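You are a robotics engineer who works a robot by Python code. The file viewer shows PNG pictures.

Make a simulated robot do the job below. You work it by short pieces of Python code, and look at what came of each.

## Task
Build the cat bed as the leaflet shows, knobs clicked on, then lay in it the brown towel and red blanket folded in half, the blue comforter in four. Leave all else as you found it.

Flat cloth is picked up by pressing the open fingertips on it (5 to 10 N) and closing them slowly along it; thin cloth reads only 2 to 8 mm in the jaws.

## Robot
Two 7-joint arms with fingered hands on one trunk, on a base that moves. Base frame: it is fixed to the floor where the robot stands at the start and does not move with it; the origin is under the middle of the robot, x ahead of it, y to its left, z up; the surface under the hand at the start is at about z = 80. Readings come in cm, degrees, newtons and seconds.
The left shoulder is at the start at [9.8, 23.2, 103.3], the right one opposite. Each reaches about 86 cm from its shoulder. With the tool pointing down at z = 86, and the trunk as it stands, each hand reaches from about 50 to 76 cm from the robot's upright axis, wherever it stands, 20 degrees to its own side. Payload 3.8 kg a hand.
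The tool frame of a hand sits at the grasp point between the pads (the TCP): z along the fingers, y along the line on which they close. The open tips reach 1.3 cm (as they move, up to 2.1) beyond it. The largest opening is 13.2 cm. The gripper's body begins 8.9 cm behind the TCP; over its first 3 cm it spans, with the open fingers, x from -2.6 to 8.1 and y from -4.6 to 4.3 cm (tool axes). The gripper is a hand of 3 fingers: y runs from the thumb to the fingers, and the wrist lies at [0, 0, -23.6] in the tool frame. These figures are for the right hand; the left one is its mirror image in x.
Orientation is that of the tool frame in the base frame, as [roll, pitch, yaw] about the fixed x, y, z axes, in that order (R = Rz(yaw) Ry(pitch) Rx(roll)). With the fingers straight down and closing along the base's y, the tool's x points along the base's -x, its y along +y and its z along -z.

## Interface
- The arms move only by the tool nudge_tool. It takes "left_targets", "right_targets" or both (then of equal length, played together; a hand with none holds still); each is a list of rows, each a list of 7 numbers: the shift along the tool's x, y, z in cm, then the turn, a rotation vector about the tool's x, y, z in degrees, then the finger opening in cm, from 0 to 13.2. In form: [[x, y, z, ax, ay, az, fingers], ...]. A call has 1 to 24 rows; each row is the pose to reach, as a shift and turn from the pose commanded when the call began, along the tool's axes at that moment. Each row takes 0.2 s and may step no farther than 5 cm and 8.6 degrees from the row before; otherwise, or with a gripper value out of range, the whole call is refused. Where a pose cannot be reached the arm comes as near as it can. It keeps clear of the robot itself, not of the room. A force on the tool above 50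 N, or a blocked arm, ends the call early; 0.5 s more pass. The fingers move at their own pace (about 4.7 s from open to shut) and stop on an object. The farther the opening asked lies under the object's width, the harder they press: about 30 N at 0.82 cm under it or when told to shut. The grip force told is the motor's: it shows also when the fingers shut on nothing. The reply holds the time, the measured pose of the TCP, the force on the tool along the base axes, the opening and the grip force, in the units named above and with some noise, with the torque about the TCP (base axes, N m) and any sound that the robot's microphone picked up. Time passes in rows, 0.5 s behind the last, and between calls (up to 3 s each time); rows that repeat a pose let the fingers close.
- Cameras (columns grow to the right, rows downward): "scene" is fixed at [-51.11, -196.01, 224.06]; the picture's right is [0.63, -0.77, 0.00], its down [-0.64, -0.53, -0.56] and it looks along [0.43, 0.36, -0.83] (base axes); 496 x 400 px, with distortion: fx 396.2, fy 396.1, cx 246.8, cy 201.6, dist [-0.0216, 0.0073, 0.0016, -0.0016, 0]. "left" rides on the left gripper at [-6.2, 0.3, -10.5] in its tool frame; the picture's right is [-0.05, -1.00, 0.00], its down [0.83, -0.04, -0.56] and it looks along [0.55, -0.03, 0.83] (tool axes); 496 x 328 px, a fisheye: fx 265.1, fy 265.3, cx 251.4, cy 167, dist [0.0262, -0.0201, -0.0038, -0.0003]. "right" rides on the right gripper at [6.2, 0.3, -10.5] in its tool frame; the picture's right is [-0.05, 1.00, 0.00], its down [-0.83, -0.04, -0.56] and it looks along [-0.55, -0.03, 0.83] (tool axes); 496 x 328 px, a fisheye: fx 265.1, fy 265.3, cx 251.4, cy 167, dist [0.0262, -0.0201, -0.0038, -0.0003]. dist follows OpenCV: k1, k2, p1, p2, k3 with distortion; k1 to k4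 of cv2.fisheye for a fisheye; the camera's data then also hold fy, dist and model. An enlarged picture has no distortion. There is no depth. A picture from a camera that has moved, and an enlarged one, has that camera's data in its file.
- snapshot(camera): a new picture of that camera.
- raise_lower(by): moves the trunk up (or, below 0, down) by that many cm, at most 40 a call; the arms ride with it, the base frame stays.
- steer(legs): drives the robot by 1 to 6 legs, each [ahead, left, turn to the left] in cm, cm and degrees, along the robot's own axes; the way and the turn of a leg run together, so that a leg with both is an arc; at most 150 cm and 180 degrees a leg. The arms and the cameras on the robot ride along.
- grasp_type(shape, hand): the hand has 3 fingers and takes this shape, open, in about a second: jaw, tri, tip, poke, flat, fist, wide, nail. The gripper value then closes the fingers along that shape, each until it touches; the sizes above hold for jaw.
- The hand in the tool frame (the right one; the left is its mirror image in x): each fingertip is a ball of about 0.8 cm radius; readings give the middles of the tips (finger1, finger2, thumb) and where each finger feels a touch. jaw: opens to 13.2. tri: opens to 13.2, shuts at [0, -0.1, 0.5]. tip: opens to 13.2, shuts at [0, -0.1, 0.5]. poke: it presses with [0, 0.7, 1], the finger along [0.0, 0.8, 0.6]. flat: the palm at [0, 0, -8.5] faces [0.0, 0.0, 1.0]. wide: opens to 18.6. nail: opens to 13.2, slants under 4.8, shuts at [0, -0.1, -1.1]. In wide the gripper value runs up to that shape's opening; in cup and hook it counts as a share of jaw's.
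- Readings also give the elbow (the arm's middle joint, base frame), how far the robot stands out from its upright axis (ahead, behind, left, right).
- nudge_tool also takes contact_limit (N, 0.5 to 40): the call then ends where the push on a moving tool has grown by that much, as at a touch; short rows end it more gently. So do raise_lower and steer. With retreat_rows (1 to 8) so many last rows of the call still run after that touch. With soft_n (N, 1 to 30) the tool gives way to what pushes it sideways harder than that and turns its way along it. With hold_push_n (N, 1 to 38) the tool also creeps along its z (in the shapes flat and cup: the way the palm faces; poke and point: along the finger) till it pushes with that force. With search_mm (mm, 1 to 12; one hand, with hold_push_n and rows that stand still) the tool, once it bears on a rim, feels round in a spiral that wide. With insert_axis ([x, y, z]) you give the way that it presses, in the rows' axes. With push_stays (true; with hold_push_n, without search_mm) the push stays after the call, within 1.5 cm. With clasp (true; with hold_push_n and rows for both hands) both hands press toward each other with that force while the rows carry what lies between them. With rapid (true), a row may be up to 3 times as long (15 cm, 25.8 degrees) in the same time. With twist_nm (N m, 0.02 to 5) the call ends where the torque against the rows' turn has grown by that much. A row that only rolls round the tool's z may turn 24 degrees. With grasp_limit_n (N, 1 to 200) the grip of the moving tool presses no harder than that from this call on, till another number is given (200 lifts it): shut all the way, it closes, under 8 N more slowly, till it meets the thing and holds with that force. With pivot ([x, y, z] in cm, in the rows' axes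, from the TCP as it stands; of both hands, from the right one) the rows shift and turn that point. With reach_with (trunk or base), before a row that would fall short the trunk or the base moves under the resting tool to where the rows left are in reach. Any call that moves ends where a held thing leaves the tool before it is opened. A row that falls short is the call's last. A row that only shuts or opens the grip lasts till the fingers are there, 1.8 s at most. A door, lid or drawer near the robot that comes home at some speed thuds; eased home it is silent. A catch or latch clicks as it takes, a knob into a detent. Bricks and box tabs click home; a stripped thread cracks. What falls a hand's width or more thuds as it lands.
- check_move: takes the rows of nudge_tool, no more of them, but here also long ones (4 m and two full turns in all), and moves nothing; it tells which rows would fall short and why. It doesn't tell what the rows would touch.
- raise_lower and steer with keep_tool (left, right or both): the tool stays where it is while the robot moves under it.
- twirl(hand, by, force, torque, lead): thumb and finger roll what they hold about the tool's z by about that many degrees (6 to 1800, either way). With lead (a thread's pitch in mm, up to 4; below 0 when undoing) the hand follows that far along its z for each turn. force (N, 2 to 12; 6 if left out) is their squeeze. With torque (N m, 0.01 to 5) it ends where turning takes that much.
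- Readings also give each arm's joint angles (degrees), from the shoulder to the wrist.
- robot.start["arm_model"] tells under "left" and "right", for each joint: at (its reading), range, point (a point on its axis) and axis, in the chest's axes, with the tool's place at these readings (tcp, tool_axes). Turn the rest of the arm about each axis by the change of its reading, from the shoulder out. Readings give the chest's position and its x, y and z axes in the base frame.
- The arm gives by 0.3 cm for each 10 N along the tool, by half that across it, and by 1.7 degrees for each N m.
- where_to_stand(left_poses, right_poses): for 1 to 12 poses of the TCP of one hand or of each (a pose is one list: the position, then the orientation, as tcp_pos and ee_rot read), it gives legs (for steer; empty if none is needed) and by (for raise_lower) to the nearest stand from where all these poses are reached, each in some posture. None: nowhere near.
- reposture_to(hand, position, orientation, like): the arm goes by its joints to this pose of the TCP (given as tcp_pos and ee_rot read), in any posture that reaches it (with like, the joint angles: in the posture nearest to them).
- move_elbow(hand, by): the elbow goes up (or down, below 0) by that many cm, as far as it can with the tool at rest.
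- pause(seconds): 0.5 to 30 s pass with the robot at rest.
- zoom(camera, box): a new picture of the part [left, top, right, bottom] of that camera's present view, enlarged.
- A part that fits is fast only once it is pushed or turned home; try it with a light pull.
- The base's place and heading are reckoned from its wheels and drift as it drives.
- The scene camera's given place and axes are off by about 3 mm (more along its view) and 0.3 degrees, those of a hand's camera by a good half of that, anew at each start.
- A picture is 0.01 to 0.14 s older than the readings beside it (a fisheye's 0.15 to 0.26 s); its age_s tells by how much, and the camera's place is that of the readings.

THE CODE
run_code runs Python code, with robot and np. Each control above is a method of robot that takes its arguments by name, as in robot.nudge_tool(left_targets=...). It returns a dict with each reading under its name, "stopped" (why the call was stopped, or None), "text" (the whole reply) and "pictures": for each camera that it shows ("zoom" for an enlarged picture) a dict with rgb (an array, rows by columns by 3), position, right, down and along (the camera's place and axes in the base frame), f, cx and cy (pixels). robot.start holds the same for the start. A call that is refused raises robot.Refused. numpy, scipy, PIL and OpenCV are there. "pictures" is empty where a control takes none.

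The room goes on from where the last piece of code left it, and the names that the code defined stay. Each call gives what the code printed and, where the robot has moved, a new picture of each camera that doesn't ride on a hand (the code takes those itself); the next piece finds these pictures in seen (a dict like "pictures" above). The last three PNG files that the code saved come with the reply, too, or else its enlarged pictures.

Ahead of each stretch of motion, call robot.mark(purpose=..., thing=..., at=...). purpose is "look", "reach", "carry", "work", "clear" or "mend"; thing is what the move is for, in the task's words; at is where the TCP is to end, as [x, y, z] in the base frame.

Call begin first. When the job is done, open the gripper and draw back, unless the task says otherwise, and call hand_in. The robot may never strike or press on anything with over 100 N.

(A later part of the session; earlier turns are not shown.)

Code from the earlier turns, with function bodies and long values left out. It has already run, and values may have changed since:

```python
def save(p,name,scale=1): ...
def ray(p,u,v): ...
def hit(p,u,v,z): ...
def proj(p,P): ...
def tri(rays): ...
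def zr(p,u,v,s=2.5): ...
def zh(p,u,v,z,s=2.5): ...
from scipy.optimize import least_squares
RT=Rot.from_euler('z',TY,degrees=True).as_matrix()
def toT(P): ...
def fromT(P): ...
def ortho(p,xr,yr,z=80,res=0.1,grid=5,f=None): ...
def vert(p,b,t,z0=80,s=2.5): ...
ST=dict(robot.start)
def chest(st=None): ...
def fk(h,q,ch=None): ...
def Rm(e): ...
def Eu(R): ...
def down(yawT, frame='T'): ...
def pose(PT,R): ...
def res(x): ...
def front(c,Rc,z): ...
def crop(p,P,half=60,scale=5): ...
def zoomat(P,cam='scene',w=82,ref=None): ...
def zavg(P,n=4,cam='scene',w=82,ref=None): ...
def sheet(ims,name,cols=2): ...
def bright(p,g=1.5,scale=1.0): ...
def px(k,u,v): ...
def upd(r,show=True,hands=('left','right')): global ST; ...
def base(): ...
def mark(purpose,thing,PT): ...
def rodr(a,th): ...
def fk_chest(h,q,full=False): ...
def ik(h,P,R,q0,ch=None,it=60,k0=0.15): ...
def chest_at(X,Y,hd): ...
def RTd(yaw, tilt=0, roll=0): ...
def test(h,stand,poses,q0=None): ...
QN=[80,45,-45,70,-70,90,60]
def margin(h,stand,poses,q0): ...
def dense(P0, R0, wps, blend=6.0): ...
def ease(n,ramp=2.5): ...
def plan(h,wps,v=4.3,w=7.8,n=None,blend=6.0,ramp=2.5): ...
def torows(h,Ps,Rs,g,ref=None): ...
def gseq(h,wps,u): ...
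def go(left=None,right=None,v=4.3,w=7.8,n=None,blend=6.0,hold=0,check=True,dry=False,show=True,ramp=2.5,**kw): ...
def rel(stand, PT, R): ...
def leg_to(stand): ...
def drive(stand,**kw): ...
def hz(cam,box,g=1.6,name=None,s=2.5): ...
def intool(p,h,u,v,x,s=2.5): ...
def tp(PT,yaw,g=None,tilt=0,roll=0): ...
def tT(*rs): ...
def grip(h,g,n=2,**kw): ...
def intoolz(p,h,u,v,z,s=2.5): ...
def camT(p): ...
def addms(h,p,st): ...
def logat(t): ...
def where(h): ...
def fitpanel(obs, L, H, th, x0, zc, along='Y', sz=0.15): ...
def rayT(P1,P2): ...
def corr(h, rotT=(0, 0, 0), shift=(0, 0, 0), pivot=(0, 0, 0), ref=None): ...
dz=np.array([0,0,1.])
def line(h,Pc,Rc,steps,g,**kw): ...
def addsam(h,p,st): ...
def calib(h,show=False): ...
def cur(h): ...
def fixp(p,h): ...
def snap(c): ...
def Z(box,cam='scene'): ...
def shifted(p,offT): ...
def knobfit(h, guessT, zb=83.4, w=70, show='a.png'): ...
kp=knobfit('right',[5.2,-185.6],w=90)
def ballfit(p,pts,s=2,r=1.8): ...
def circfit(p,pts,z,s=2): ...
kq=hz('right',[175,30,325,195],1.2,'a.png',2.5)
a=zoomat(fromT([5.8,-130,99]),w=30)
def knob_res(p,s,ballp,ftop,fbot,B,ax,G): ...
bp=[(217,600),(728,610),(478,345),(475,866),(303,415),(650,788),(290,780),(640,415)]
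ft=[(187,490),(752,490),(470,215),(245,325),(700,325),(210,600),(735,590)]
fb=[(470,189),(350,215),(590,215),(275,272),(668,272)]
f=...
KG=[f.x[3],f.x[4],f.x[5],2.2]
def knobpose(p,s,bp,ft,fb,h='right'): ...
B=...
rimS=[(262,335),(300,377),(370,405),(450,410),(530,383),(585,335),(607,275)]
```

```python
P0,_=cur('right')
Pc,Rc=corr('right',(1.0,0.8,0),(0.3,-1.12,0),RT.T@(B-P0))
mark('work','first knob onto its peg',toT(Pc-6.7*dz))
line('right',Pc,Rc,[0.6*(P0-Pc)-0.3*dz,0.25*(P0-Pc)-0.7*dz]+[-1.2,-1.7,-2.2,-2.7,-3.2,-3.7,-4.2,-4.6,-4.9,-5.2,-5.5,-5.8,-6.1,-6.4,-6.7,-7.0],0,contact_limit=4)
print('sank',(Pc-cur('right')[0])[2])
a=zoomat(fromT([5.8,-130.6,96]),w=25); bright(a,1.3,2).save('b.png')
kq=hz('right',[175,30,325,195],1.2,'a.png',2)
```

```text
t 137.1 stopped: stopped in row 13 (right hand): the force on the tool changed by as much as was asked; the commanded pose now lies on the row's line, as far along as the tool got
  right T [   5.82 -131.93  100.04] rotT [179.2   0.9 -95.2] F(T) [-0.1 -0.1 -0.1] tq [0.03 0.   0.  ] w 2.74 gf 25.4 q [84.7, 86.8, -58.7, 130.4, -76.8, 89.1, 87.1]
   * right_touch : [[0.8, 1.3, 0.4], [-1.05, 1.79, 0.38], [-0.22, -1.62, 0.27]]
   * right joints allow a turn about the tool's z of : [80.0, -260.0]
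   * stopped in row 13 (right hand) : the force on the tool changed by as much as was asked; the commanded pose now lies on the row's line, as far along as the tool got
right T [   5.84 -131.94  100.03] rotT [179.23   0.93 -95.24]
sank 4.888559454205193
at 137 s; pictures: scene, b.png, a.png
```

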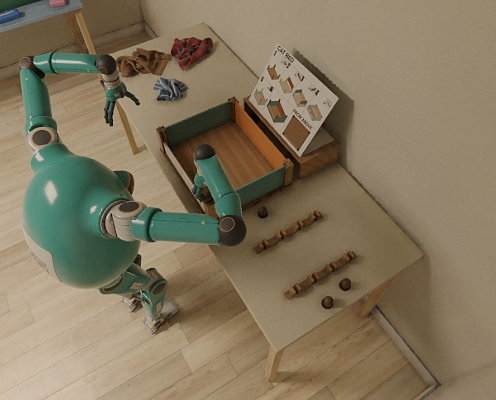

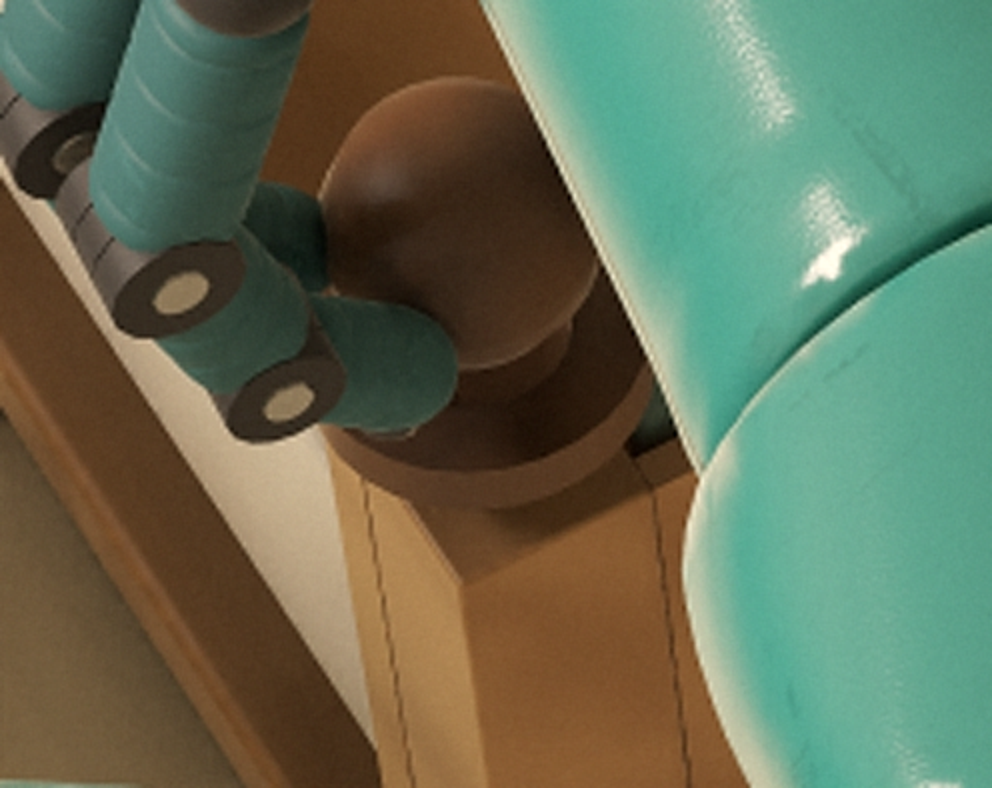

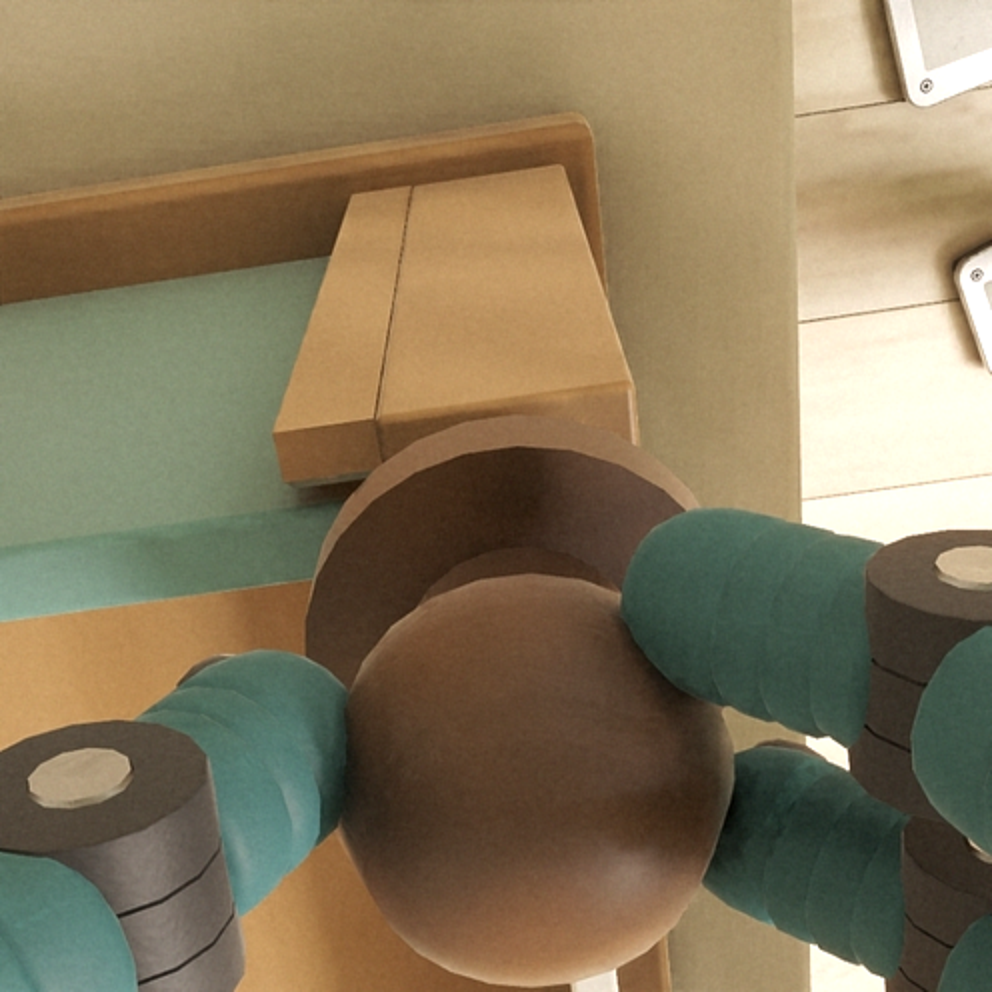

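```python
rimS=[(335,460),(385,492),(450,508),(520,504),(580,479),(630,433),(650,390)]
for z in (95.9,96.05,96.2): print(z,circfit(a,rimS,z))
print('post outer',toT(zh(a,463,585,94.5,2)),toT(zh(a,653,495,94.5,2)))
bS=[(460,75),(370,112),(320,205),(480,368),(560,332),(598,272),(520,85)]
C,(o,d)=ballfit(a,bS); print('ball',[toT(o+d*(z-o[2])/d[2]) for z in (99.0,99.1,99.2)])
B,ax=knobpose(kq,2,[(530,574),(395,626),(352,688),(340,815),(400,930),(530,987),(650,947),(733,780),(620,594)],[(523,447),(412,474),(335,548),(305,640),(622,465),(685,512)],[(520,415),(425,436),(355,495),(615,433),(680,485)])
for z in (94.6,94.8,95.0): print(z,toT(zh(kq,633,380,z,2)),toT(zh(kq,375,420,z,2)),toT(zh(kq,273,433,z,2)))
```

```text
95.9 [   5.86 -129.93    2.28]
96.05 [   5.82 -130.03    2.28]
96.2 [   5.78 -130.12    2.28]
post outer [   4.42 -131.98   94.5 ] [   7.15 -132.04   94.5 ]
ball [array([   5.94, -129.98,   99.  ]), array([   5.91, -130.04,   99.1 ]), array([   5.89, -130.11,   99.2 ])]
knob base [   5.69 -131.48   96.59] axis lean XY deg [-0.83  1.37] in tool [-0.39  0.14  3.45] ball in tool [-0.51  0.23  0.39] res 0.049
94.6 [   4.15 -133.19   94.6 ] [   7.04 -133.17   94.6 ] [   8.19 -133.19   94.6 ]
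94.8 [   4.16 -133.26   94.8 ] [   7.01 -133.24   94.8 ] [   8.16 -133.26   94.8 ]
95.0 [   4.18 -133.32   95.  ] [   6.99 -133.3    95.  ] [   8.12 -133.32   95.  ]
at 137 s; pictures: none, as the robot has not moved
```

```python
Pc,Rc=corr('right',(0.6,0,0),(-0.07,-0.52,0),(0,0,-3.4)); P0,_=cur('right')
line('right',Pc,Rc,[0.5*(P0-Pc)+0.1*dz,0.12,0.0,-0.2,-0.45,-0.7,-1.0,-1.3,-1.6,-1.9,-2.2],0,contact_limit=6)
print('sank',(Pc-cur('right')[0])[2])
a=zoomat(fromT([5.8,-130.6,96]),w=25); bright(a,1.3,2).save('b.png')
kq=hz('right',[175,30,325,195],1.2,'a.png',2)
```

```text
t 139.7 stopped: stopped in row 11 (right hand): the force on the tool changed by as much as was asked; the commanded pose now lies on the row's line, as far along as the tool got
  right T [   5.76 -132.55   98.71] rotT [179.    1.6 -95.2] F(T) [ 0.2 -0.3  1.4] tq [ 0.05 -0.    0.  ] w 2.76 gf 30.1 q [82.1, 88.3, -58.9, 131.2, -78.2, 86.7, 85.7]
   * right_touch : [[0.82, 1.4, 0.4], [-1.09, 1.73, 0.41], [-0.09, -1.61, 0.29]]
   * right joints allow a turn about the tool's z of : [80.0, -260.0]
   * stopped in row 11 (right hand) : the force on the tool changed by as much as was asked; the commanded pose now lies on the row's line, as far along as the tool got
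right T [   5.78 -132.58   98.7 ] rotT [179.03   1.6  -95.22]
sank 1.33555521233923
at 140 s; pictures: scene, b.png, a.png
```

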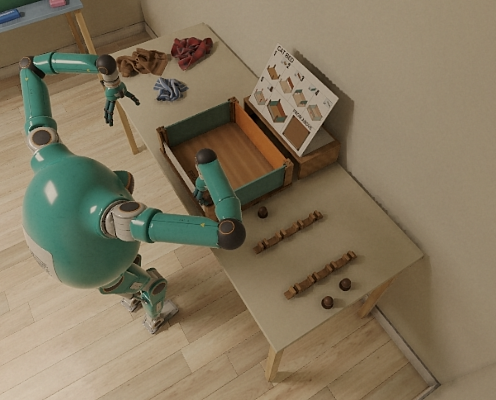

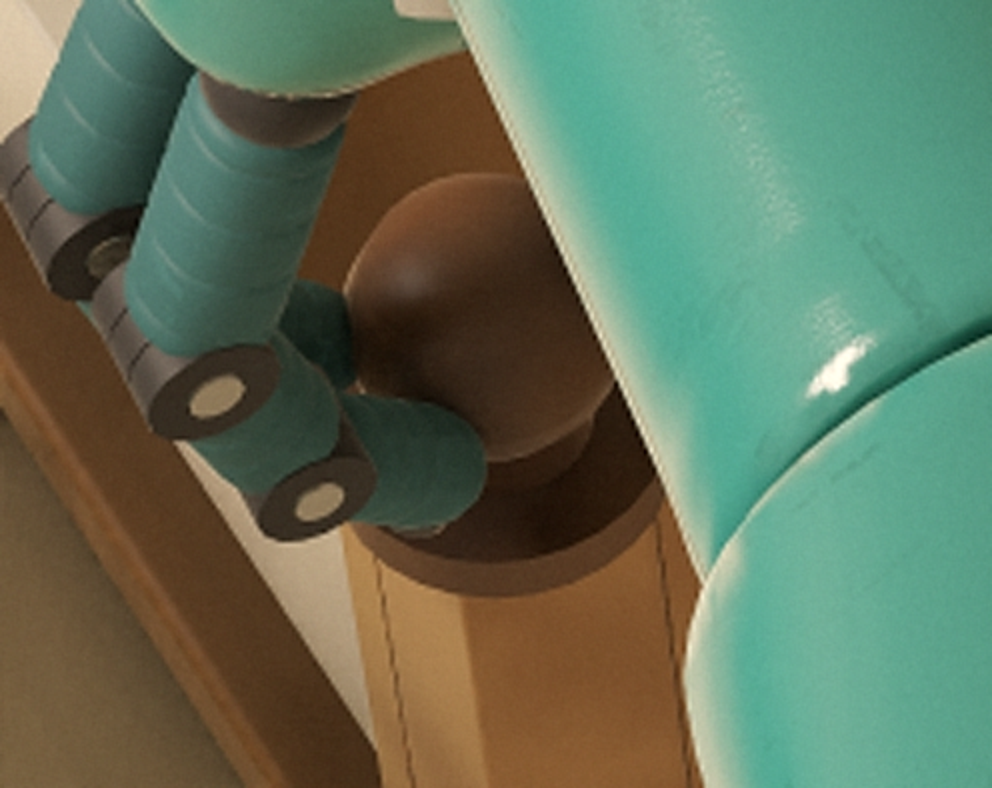

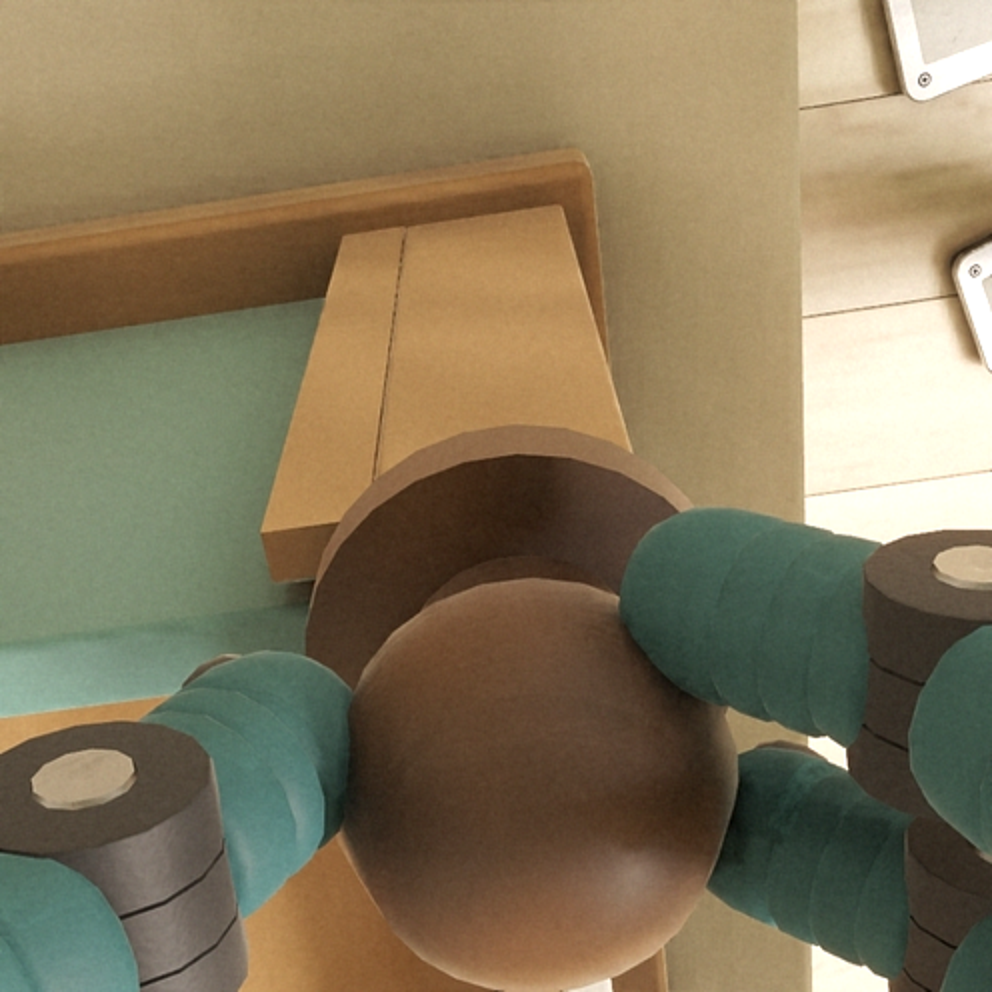

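```python
Pc,Rc=cur('right')
r=line('right',Pc,Rc,[-0.15*k for k in range(1,11)],0,contact_limit=24)
print(r['text'])
print('sank',(Pc-cur('right')[0])[2])
a=zoomat(fromT([5.8,-130.6,96]),w=25); bright(a,1.3,2).save('b.png')
```

```text
t 142.2 stopped: None
  right T [   5.83 -132.76   97.38] rotT [179.1   1.5 -95.3] F(T) [ 0.5 -5.9  4.1] tq [0.06 0.02 0.  ] w 2.3 gf 29.8 q [80.4, 87.9, -59.7, 131.4, -80.3, 85.4, 85.8]
   * right_touch : [[0.69, 1.05, -0.58], [-0.91, 1.78, 0.53], [0.07, -1.13, 0.36]]
   * right joints allow a turn about the tool's z of : [80.0, -260.0]
right T [   5.82 -132.75   97.35] rotT [179.07   1.53 -95.28]
t: 142.2
left_tcp_pos: [10.61, -79.29, 108.33]
left_ee_rot: [-179.6, 0.2, -91.9]
left_wrist_force: [0.1, -0.6, -0.4]
left_wrist_torque: [0.1, 0.02, 0.0]
left_grip_width: 13.2
left_finger_force: 0.1
left_shape: jaw
left_fingertips: [[-1.23, 7.42, 0.44], [1.18, 7.43, 0.52], [-0.04, -7.49, 0.39]]
left_joint angles: [106.3, 86.5, -70.2, 120.2, -67.7, 95.1, 59.2]
left_elbow: [-6.1, -54.79, 128.1]
right_tcp_pos: [5.85, -131.49, 97.38]
right_ee_rot: [179.1, 1.5, -114.5]
right_wrist_force: [-1.5, -5.7, 4.1]
right_wrist_torque: [0.06, 0.0, 0.0]
right_grip_width: 2.3
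right_finger_force: 29.8
right_shape: jaw
right_fingertips: [[1.21, 0.64, 0.06], [-1.23, 2.15, 0.4], [-0.02, -1.34, 0.12]]
right_touch: [[0.69, 1.05, -0.58], [-0.91, 1.78, 0.53], [0.07, -1.13, 0.36]]
right_joint angles: [80.4, 87.9, -59.7, 131.4, -80.3, 85.4, 85.8]
right_elbow: [-10.81, -156.91, 122.19]
right joints allow a turn about the tool's z of: [80.0, -260.0]
trunk travel left (down, up): [-46.0, 2.1]
robot x, y, heading: [-28.23, -104.06, -2.0]
stands out: [47.0, 28.0, 57.0, 59.0]
chest position: [-28.03, -104.07, 116.47]
chest axes: [[0.9747, -0.0315, -0.2213], [0.0324, 0.9995, 0.0004], [0.2212, -0.0076, 0.9752]]
sank 1.3482814741067983
at 142 s; pictures: scene, b.png
```

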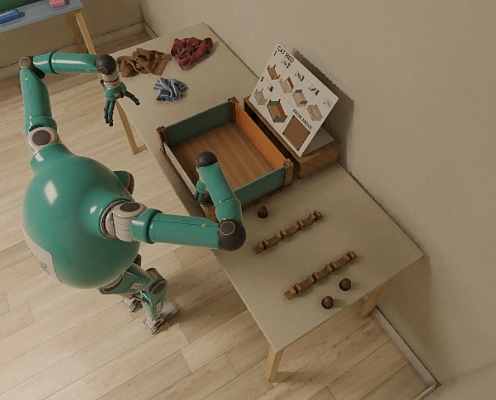

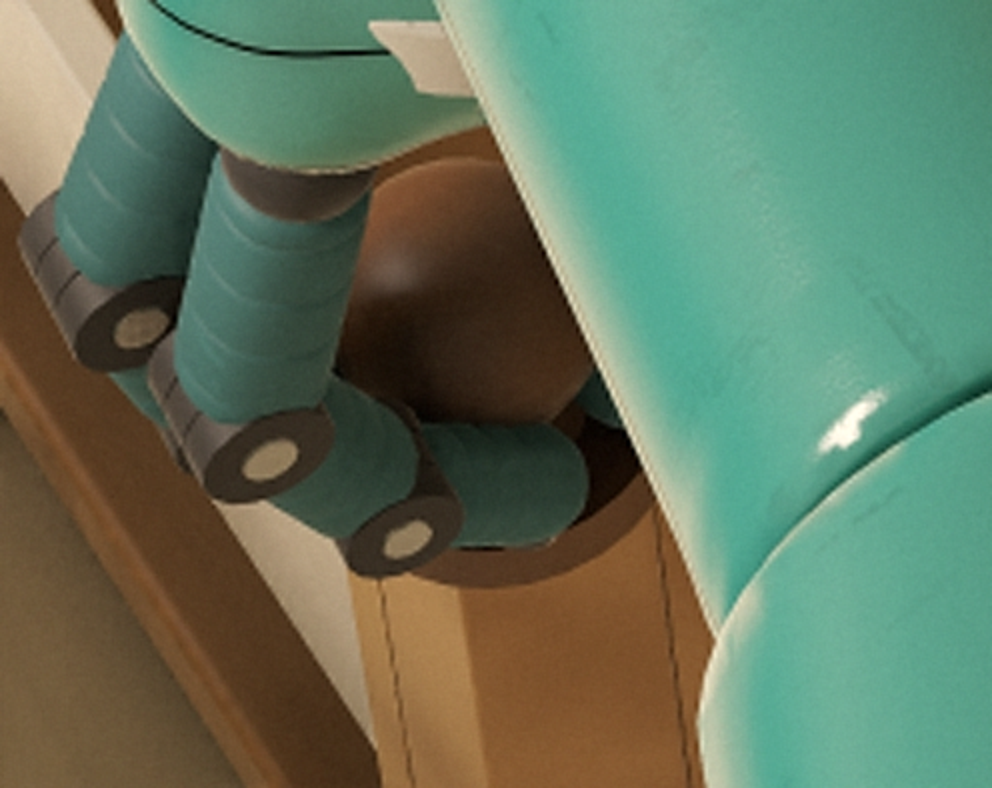

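```python
grip('right',5.2,1)
mark('work','press first knob home',[6.05,-131.9,100.6])
P0,R0_=cur('right')
go(right=[(P0+3*dz,R0_,5.2),tp([6.05,-131.9,102.6],-95,5.2)],v=2.5,blend=1)
grip('right',0,1)
where('right')
kq=hz('right',[175,30,325,195],1.2,'a.png',2)
a=zoomat(fromT([5.8,-130.6,96]),w=25); bright(a,1.3,2).save('b.png')
```

```text
t 144.5 stopped: None
  right T [   5.86 -132.78   97.43] rotT [179.    1.6 -95.2] F(T) [ 0.  -0.1  0.2] tq [0.03 0.02 0.  ] w 5.35 gf 0.0 q [80.4, 88.2, -59.6, 131.4, -80.1, 85.4, 85.5]
   * left_mean force : [0.05, -0.49, -0.44]
   * right_mean force : [0.11, -0.67, 0.71]
   * right joints allow a turn about the tool's z of : [80.0, -260.0]
  tips [[1.21, 3.46, 0.5], [-1.19, 3.55, 0.44], [0.02, -3.46, 0.37]]
t 145.6 stopped: None
  right T [   5.94 -131.68  102.37] rotT [179.7  -0.1 -94.9] F(T) [ 0.1 -0.2 -0.1] tq [0.03 0.01 0.  ] w 5.3 gf 0.0 q [87.1, 85.6, -56.5, 129.1, -74.4, 93.4, 87.8]
   * right joints allow a turn about the tool's z of : [80.0, -260.0]
t 148.3 stopped: None
  right T [   5.94 -131.69  102.34] rotT [179.7   0.  -94.9] F(T) [ 0.  -0.1  0. ] tq [0.01 0.   0.  ] w 0.0 gf 22.9 q [87.1, 85.6, -56.5, 129.1, -74.4, 93.3, 87.8]
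   * left_mean force : [-0.05, -0.42, -0.35]
   * right_mean force : [0.04, -0.12, -0.13]
   * right joints allow a turn about the tool's z of : [80.0, -260.0]
  tips [[1.21, 0.25, 0.37], [-1.19, 0.25, 0.36], [0.02, -0.32, 0.21]]
right T [   5.94 -131.68  102.34] rotT [179.71  -0.04 -94.92]
at 148 s; pictures: scene, a.png, b.png
```

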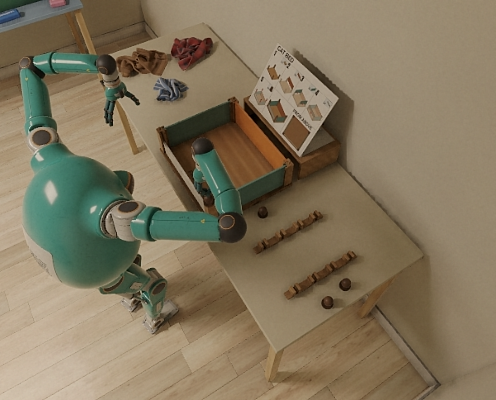

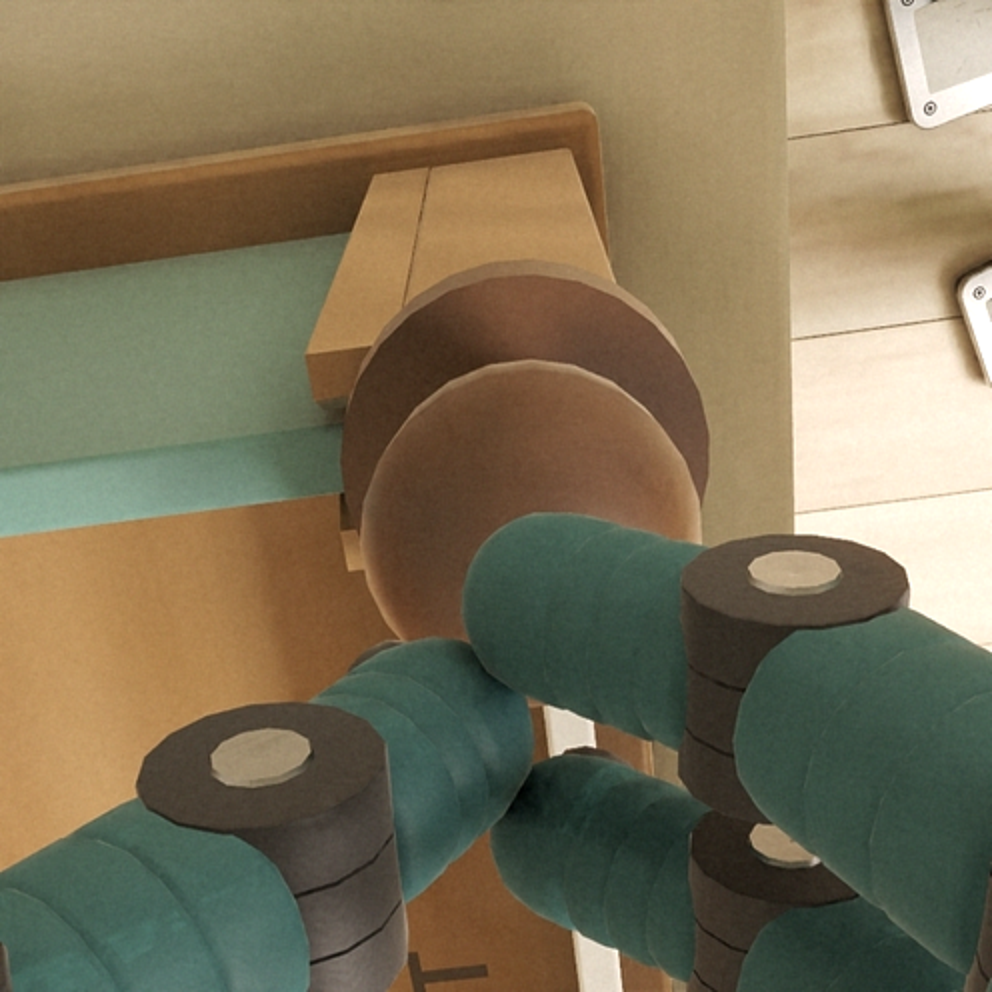

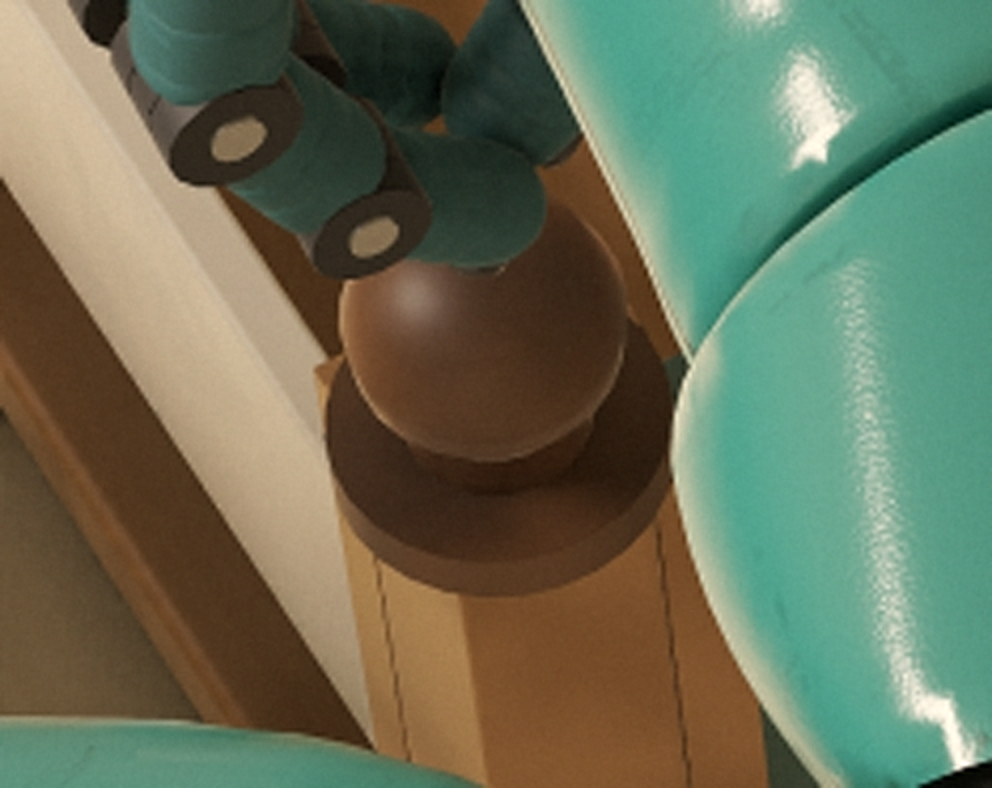

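```python
B,ax=knobpose(kq,2,[(525,360),(420,402),(370,485),(361,550),(398,636),(620,386),(680,455),(702,535)],[(525,277),(420,312),(362,385),(341,465),(620,297),(685,360),(710,445)],[(520,260),(440,283),(595,273)])
rimS=[(337,505),(375,558),(430,588),(495,598),(570,581),(630,545),(665,490)]
for z in (94.5,94.7,94.9): print(z,circfit(a,rimS,z))
P,R=cur('right'); ball=B+KG[1]*ax; bt=R.T@(ball-P)
sh=R@np.array([bt[0],bt[1]-0.0,0]); print('shift',sh@RT,'gap',bt[2]-2.8)
Pc=P+sh
r=line('right',Pc,R,[-0.3,-0.6,-0.9,-1.2]+[-1.35-0.15*k for k in range(12)],0,contact_limit=28)
print([l for l in r['text'].split('\n') if 'sound' in l or 'click' in l])
a2=zoomat(fromT([5.8,-130.6,96]),w=25); bright(a2,1.3,2).save('b.png')
```

```text
knob base [   5.07 -135.18  111.65] axis lean XY deg [ -1.15 -23.65] in tool [ 3.56  0.62 -9.31] ball in tool [  4.83   0.59 -12.09] res 0.194
94.5 [   5.79 -130.46    2.2 ]
94.7 [   5.74 -130.59    2.2 ]
94.9 [   5.69 -130.72    2.2 ]
shift [-1.   -4.76  0.01] gap -14.894415329456717
t 153.6 stopped: None
  right T [   4.99 -136.45   99.37] rotT [179.8  -0.2 -94.9] F(T) [ 0.  -0.1 -0.1] tq [0.02 0.01 0.  ] w 0.0 gf 3.1 q [79.3, 95.8, -56.6, 133.9, -76.6, 86.7, 81.0]
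   * right joints allow a turn about the tool's z of : [90.0, -250.0]
right T [   4.98 -136.44   99.36] rotT [179.77  -0.18 -94.86]
[]
at 154 s; pictures: scene, b.png
```

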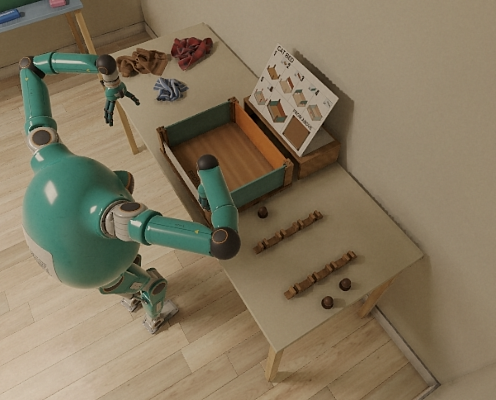

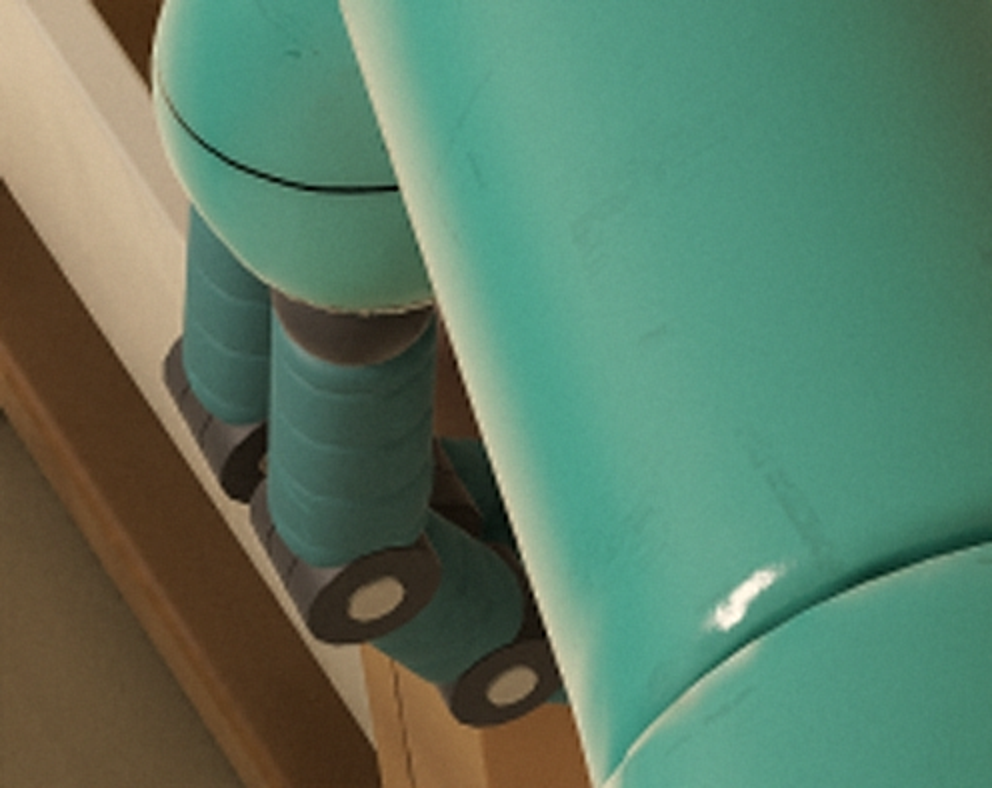

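```python
def knobpose(p,s,bp,ft,fb,h='right',ref=None):
    P,R=ref or cur(h)
    C,_=ballfit(p,bp,s,KG[0])
    def ax(x): a=np.array([x[3],x[4],1.]); return a/np.linalg.norm(a)
    f=least_squares(lambda x:knob_res(p,s,bp,ft,fb,x[:3],ax(x),KG),list(C-KG[1]*dz)+[0,0])
    B,a=f.x[:3],ax(f.x); print('knob base',toT(B),'lean XY deg',np.degrees((a@RT)[:2]),'in tool',R.T@(B-P),'ball in tool',R.T@(B+KG[1]*a-P),'res',np.abs(f.fun).max().round(3))
    assert np.abs(f.fun).max()<0.12 and a[2]>0.98
    return B,a
B,ax=knobpose(kq,2,[(525,360),(420,402),(370,485),(361,550),(398,636),(620,386),(680,455),(702,535)],[(525,277),(420,312),(362,385),(341,465),(620,297),(685,360),(710,445)],[(520,260),(440,283),(595,273)],ref=(P,R))
ball=B+KG[1]*ax; print(toT(ball)); assert np.linalg.norm(toT(ball)-[5.6,-131.7,98.1])<0.8
mark('mend','back above the first knob',toT(ball+3.6*dz))
P1,R1_=cur('right')
go(right=[(P1+3.0*dz,R1_),(ball+4.3*dz,R1_),(ball+3.7*dz,R1_)],v=2.0,blend=1.2)
where('right')
kq=hz('right',[175,30,325,195],1.2,'a.png',2)
```

```text
knob base [   5.61 -131.9    95.28] lean XY deg [-0.08 -1.17] in tool [0.24 0.28 7.06] ball in tool [0.3 0.3 4. ] res 0.034
[   5.6  -131.96   98.34]
t 155.3 stopped: None
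  right T [   5.61 -131.97  101.98] rotT [179.7  -0.1 -94.9] F(T) [-0.  -0.2 -0.1] tq [ 0.04 -0.02  0.  ] w 0.0 gf 2.6 q [87.2, 86.5, -57.0, 130.1, -74.3, 92.6, 87.9]
   * right joints allow a turn about the tool's z of : [80.0, -260.0]
right T [   5.61 -131.98  101.97] rotT [179.68  -0.12 -94.94]
at 155 s; pictures: scene, a.png
```

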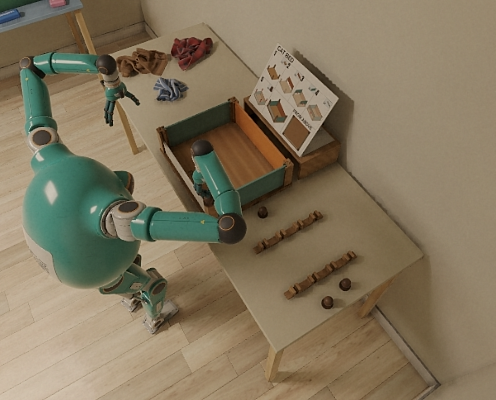

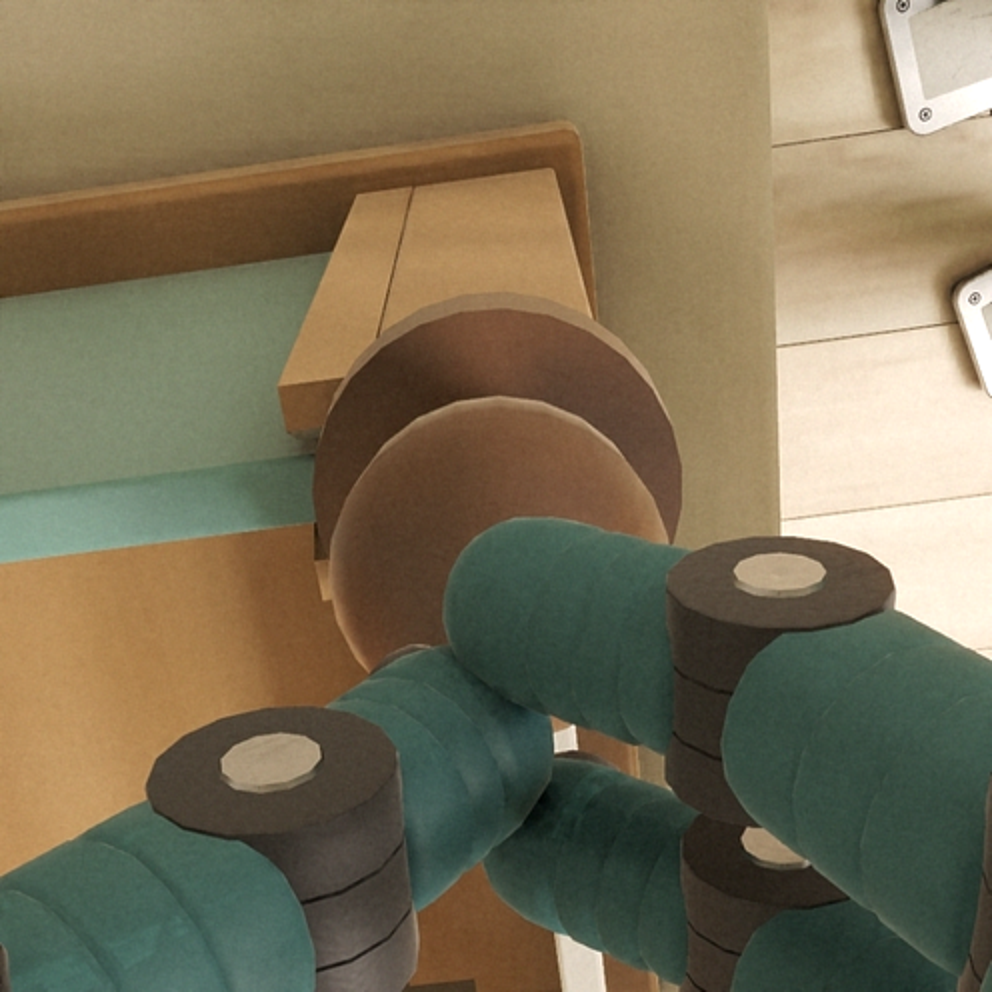

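```python
B,ax=knobpose(kq,2,[(495,395),(385,443),(338,520),(329,585),(366,670),(590,420),(650,490),(668,535)],[(495,309),(392,344),(335,415),(313,495),(592,330),(657,392),(683,475)],[(492,292),(410,316),(567,305)])
P,R=cur('right'); bt=R.T@(B+KG[1]*ax-P); print(ST['right_fingertips'])
assert np.hypot(bt[0],bt[1])<0.6
Pc=P+R@np.array([bt[0],bt[1]-0.05,0]); gap=bt[2]-2.8
mark('work','press first knob home',toT(Pc-(gap+0.3)*dz))
r=line('right',Pc,R,[-0.25,-0.5]+[-0.65-0.15*k for k in range(12)],0,contact_limit=28)
print(ST['right_fingertips'])
a2=zoomat(fromT([5.8,-130.6,96]),w=25); bright(a2,1.3,2).save('b.png')
```

```text
knob base [   5.63 -131.96   95.18] lean XY deg [-0.14 -1.43] in tool [-0.04 -0.06  6.79] ball in tool [ 0.04 -0.04  3.74] res 0.04
[[1.19, 0.28, 0.45], [-1.23, 0.44, 0.42], [-0.06, -0.47, 0.22]]
t 158.5 stopped: stopped in row 14 (right hand): the force on the tool changed by as much as was asked; the commanded pose now lies on the row's line, as far along as the tool got
  right T [   5.76 -132.05  101.15] rotT [-179.5   -0.1  -95. ] F(T) [-0.2 -0.6  2.1] tq [0.02 0.02 0.  ] w 0.0 gf 8.2 q [86.0, 86.5, -57.2, 130.9, -76.3, 91.7, 88.2]
   * right joints allow a turn about the tool's z of : [80.0, -260.0]
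   * heard : snap
   * stopped in row 14 (right hand) : the force on the tool changed by as much as was asked; the commanded pose now lies on the row's line, as far along as the tool got
right T [   5.75 -132.03  101.13] rotT [-179.52   -0.12  -94.95]
[[1.22, 0.21, 0.34], [-1.28, 0.37, 0.4], [-0.06, -0.47, 0.22]]
at 158 s; pictures: scene, b.png
```

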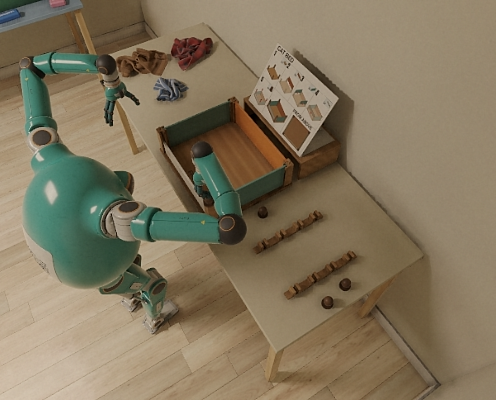

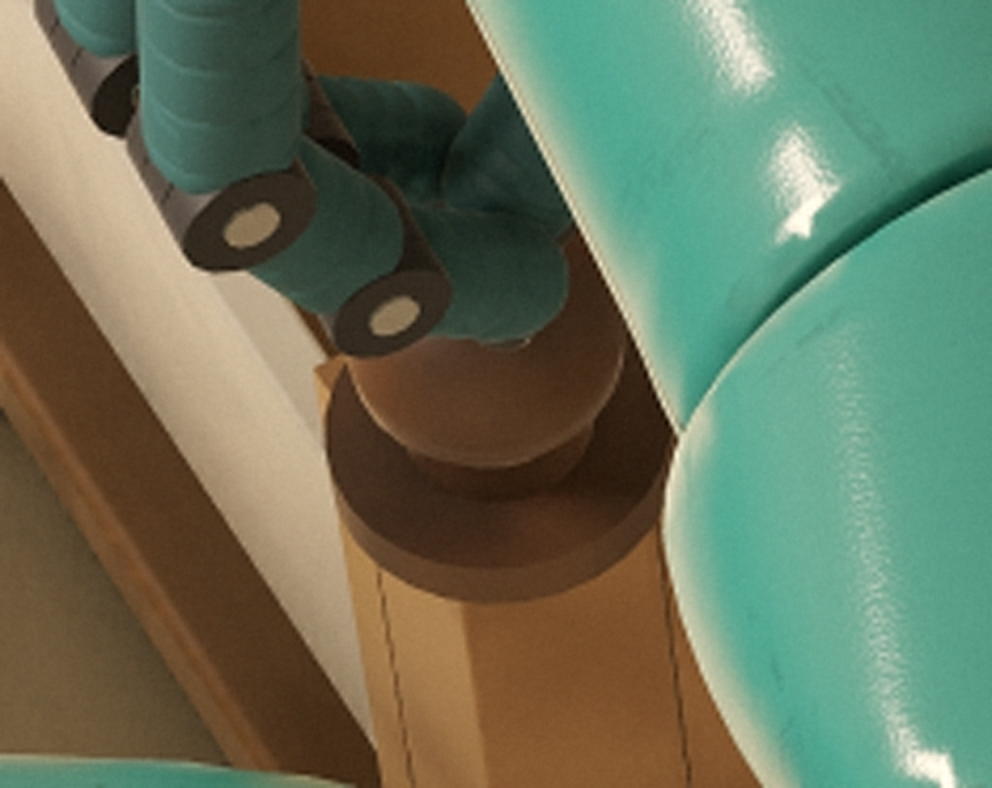

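```python
rimS=[(339,510),(377,563),(430,593),(495,603),(570,587),(630,551),(660,508)]
for z in (94.4,94.5,94.6): print(z,circfit(a2,rimS,z))
mark('work','light pull on the first knob',[5.7,-132,98.6])
P,R=cur('right'); Rk=RTd(-95); K=fromT([5.7,-131.96,0])
line('right',P,Rk,[0.5],5.0)
line('right',K+98.6*dz,Rk,[2.6,1.6,0.6,0],5.0)
grip('right',0,2)
P,R=cur('right')
r=line('right',P,R,[0.1,0.2,0.3,0.4,0.5],0,contact_limit=3.5)
a3=zoomat(fromT([5.8,-130.6,96]),w=25); bright(a3,1.3,2).save('b.png')
```

```text
94.4 [   5.79 -130.49    2.19]
94.5 [   5.76 -130.56    2.19]
94.6 [   5.74 -130.62    2.19]
t 159.2 stopped: None
  right T [   5.71 -132.04  101.62] rotT [179.6  -0.2 -94.9] F(T) [ 0.2 -0.2 -0.1] tq [0.02 0.03 0.  ] w 4.18 gf 0.1 q [86.4, 86.4, -56.9, 130.0, -74.9, 92.4, 87.7]
   * right joints allow a turn about the tool's z of : [80.0, -260.0]
right T [   5.71 -132.02  101.62] rotT [179.61  -0.16 -94.95]
t 160.4 stopped: None
  right T [   5.73 -131.9    98.55] rotT [179.9   0.3 -94.9] F(T) [ 0.1 -0.3  0. ] tq [0.04 0.03 0.  ] w 4.97 gf 0.0 q [82.6, 85.8, -58.5, 131.5, -79.6, 88.9, 88.2]
   * right joints allow a turn about the tool's z of : [80.0, -260.0]
right T [   5.73 -131.92   98.56] rotT [179.86   0.25 -94.93]
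t 162.9 stopped: None
  right T [   5.74 -131.9    98.49] rotT [179.8   0.3 -94.8] F(T) [1.  2.1 0. ] tq [0.07 0.04 0.05] w 2.74 gf 30.0 q [82.5, 85.8, -58.5, 131.5, -79.7, 88.8, 88.1]
   * left_mean force : [0.13, -0.34, -0.41]
   * right_mean force : [0.19, 0.08, 0.1]
   * right_touch : [[0.95, 1.73, 0.44], [-0.85, 1.52, 0.45], [0.07, -1.69, 0.28]]
   * right joints allow a turn about the tool's z of : [80.0, -260.0]
  tips [[1.25, 2.15, 0.52], [-1.25, 1.89, 0.44], [0.04, -2.27, 0.29]]
t 164.1 stopped: stopped in row 3 (right hand): the force on the tool changed by as much as was asked; the commanded pose now lies on the row's line, as far along as the tool got
  right T [   5.74 -131.89   98.48] rotT [179.7   0.2 -94.8] F(T) [ 0.5  0.5 -0.1] tq [0.05 0.06 0.05] w 2.74 gf 30.3 q [82.4, 85.7, -58.5, 131.4, -79.7, 88.8, 88.1]
   * right_touch : [[1.05, 1.65, 0.39], [-0.88, 1.5, 0.45], [0.11, -1.66, 0.35]]
   * right joints allow a turn about the tool's z of : [80.0, -260.0]
   * stopped in row 3 (right hand) : the force on the tool changed by as much as was asked; the commanded pose now lies on the row's line, as far along as the tool got
right T [   5.74 -131.9    98.47] rotT [179.74   0.24 -94.83]
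at 164 s; pictures: scene, b.png
```

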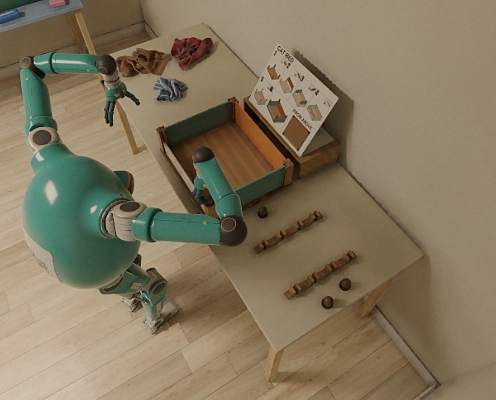

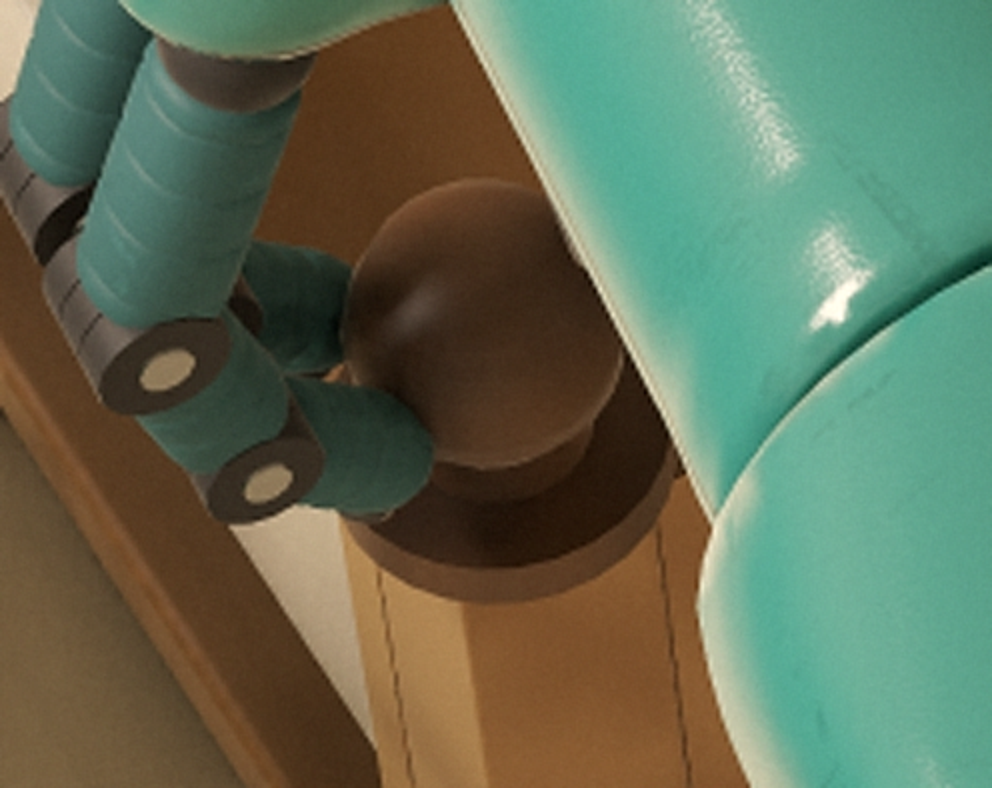

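```python
mark('clear','first knob',[5.7,-131.9,105])
grip('right',5.6,1)
P0,R0_=cur('right')
go(right=[(P0+6.5*dz,R0_,5.6)])
mark('reach','second knob',[35.5,-184,83.8])
sE=(-21,-139,25)
for st in [(-21,-104,28),(-22,-100,28)]:
    test('right',st,[('BL',[44.3,-85,105],RTd(-90)),('BL',[44.3,-85,98],RTd(-90)),('k1',[26.3,-140,84],RTd(-90)),('FL',[5.8,-85,105],RTd(-60)),('FL',[5.8,-85,98],RTd(-60))],QN)
drive(sE)
go(right=[tp([31,-170,102],-92,5.6),tp([35.4,-183.8,91],-92,5.6)],blend=8)
where('right')
kp=knobfit('right',[35.4,-183.8],w=110)
```

```text
t 165.8 stopped: None
  right T [   5.69 -131.99   98.45] rotT [179.8   0.3 -94.9] F(T) [-0.1 -0.1 -0.1] tq [ 0.02 -0.   -0.01] w 5.54 gf 0.1 q [82.4, 85.9, -58.4, 131.6, -79.7, 88.7, 88.2]
   * left_mean force : [-0.05, -0.48, -0.4]
   * right_mean force : [0.31, 0.17, -0.54]
   * right joints allow a turn about the tool's z of : [80.0, -260.0]
  tips [[1.22, 3.6, 0.54], [-1.21, 3.63, 0.64], [0.02, -3.63, 0.37]]
t 166.7 stopped: None
  right T [   5.66 -131.94  104.94] rotT [179.9   0.3 -95. ] F(T) [ 0.1 -0.3 -0.1] tq [ 0.04  0.01 -0.01] w 5.54 gf 0.0 q [89.2, 86.7, -53.6, 128.4, -70.7, 96.1, 87.6]
   * right joints allow a turn about the tool's z of : [80.0, -260.0]
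  BL         err 0.98 [112.  24. -74.  18. -87.  98.  46.] elbow [  21. -105.  124.]
  BL         err 0.33 [107.  18. -72.  11. -90.  93.  43.] elbow [  20. -103.  120.]
  k1         err 0.00 [ 44. 120. -76. 117. -78.  42.  35.] elbow [   8. -149.  129.]
  FL         err 0.00 [118.  35. -74. 110. -71.  88.  98.] elbow [  22. -110.  129.]
  FL         err 0.00 [113.  33. -79. 112. -79.  82. 101.] elbow [  23. -109.  125.]
  BL         err 0.00 [111.  28. -77.  19. -85.  99.  43.] elbow [  21. -103.  124.]
  BL         err 0.00 [106.  32. -84.  31. -79.  90.  49.] elbow [  23. -106.  121.]
  k1         err 0.00 [  71.  121. -102.  110.  -76.   46.   26.] elbow [   5. -147.  128.]
  FL         err 0.00 [118.  42. -74. 117. -70.  86.  99.] elbow [  22. -110.  130.]
  FL         err 0.00 [112.  40. -80. 120. -79.  81. 101.] elbow [  23. -109.  126.]
leg [5.9, -24.7, 7.8]
t 169.6 stopped: None
  left T [  2.35 -99.31 108.14] rotT [-179.7    0.1  -64.6] F(T) [-0.2 -0.4 -0.2] tq [ 0.07 -0.03  0.  ] w 13.2 gf 0.2 q [106.3, 86.5, -70.1, 120.3, -67.7, 95.1, 59.2]
  right T [  21.72 -147.16  104.95] rotT [179.9   0.3 -86.9] F(T) [ 0.2 -0.2 -0.1] tq [ 0.03  0.03 -0.02] w 5.54 gf 0.1 q [89.2, 86.6, -53.6, 128.4, -70.7, 96.1, 87.6]
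base (array([ -20.7 , -138.83]), 25.4)
t 172.4 stopped: None
  right T [  35.47 -183.89   90.9 ] rotT [179.7   0.  -91.8] F(T) [-0.2 -0.1  0. ] tq [ 0.   -0.01  0.  ] w 5.54 gf 0.1 q [56.6, 113.4, -74.8, 86.9, -64.3, 63.6, 11.5]
   * right joints allow a turn about the tool's z of : [160.0, -180.0]
right T [  35.47 -183.88   90.9 ] rotT [179.66  -0.04 -91.77]
at 172 s; pictures: scene, a.png
```

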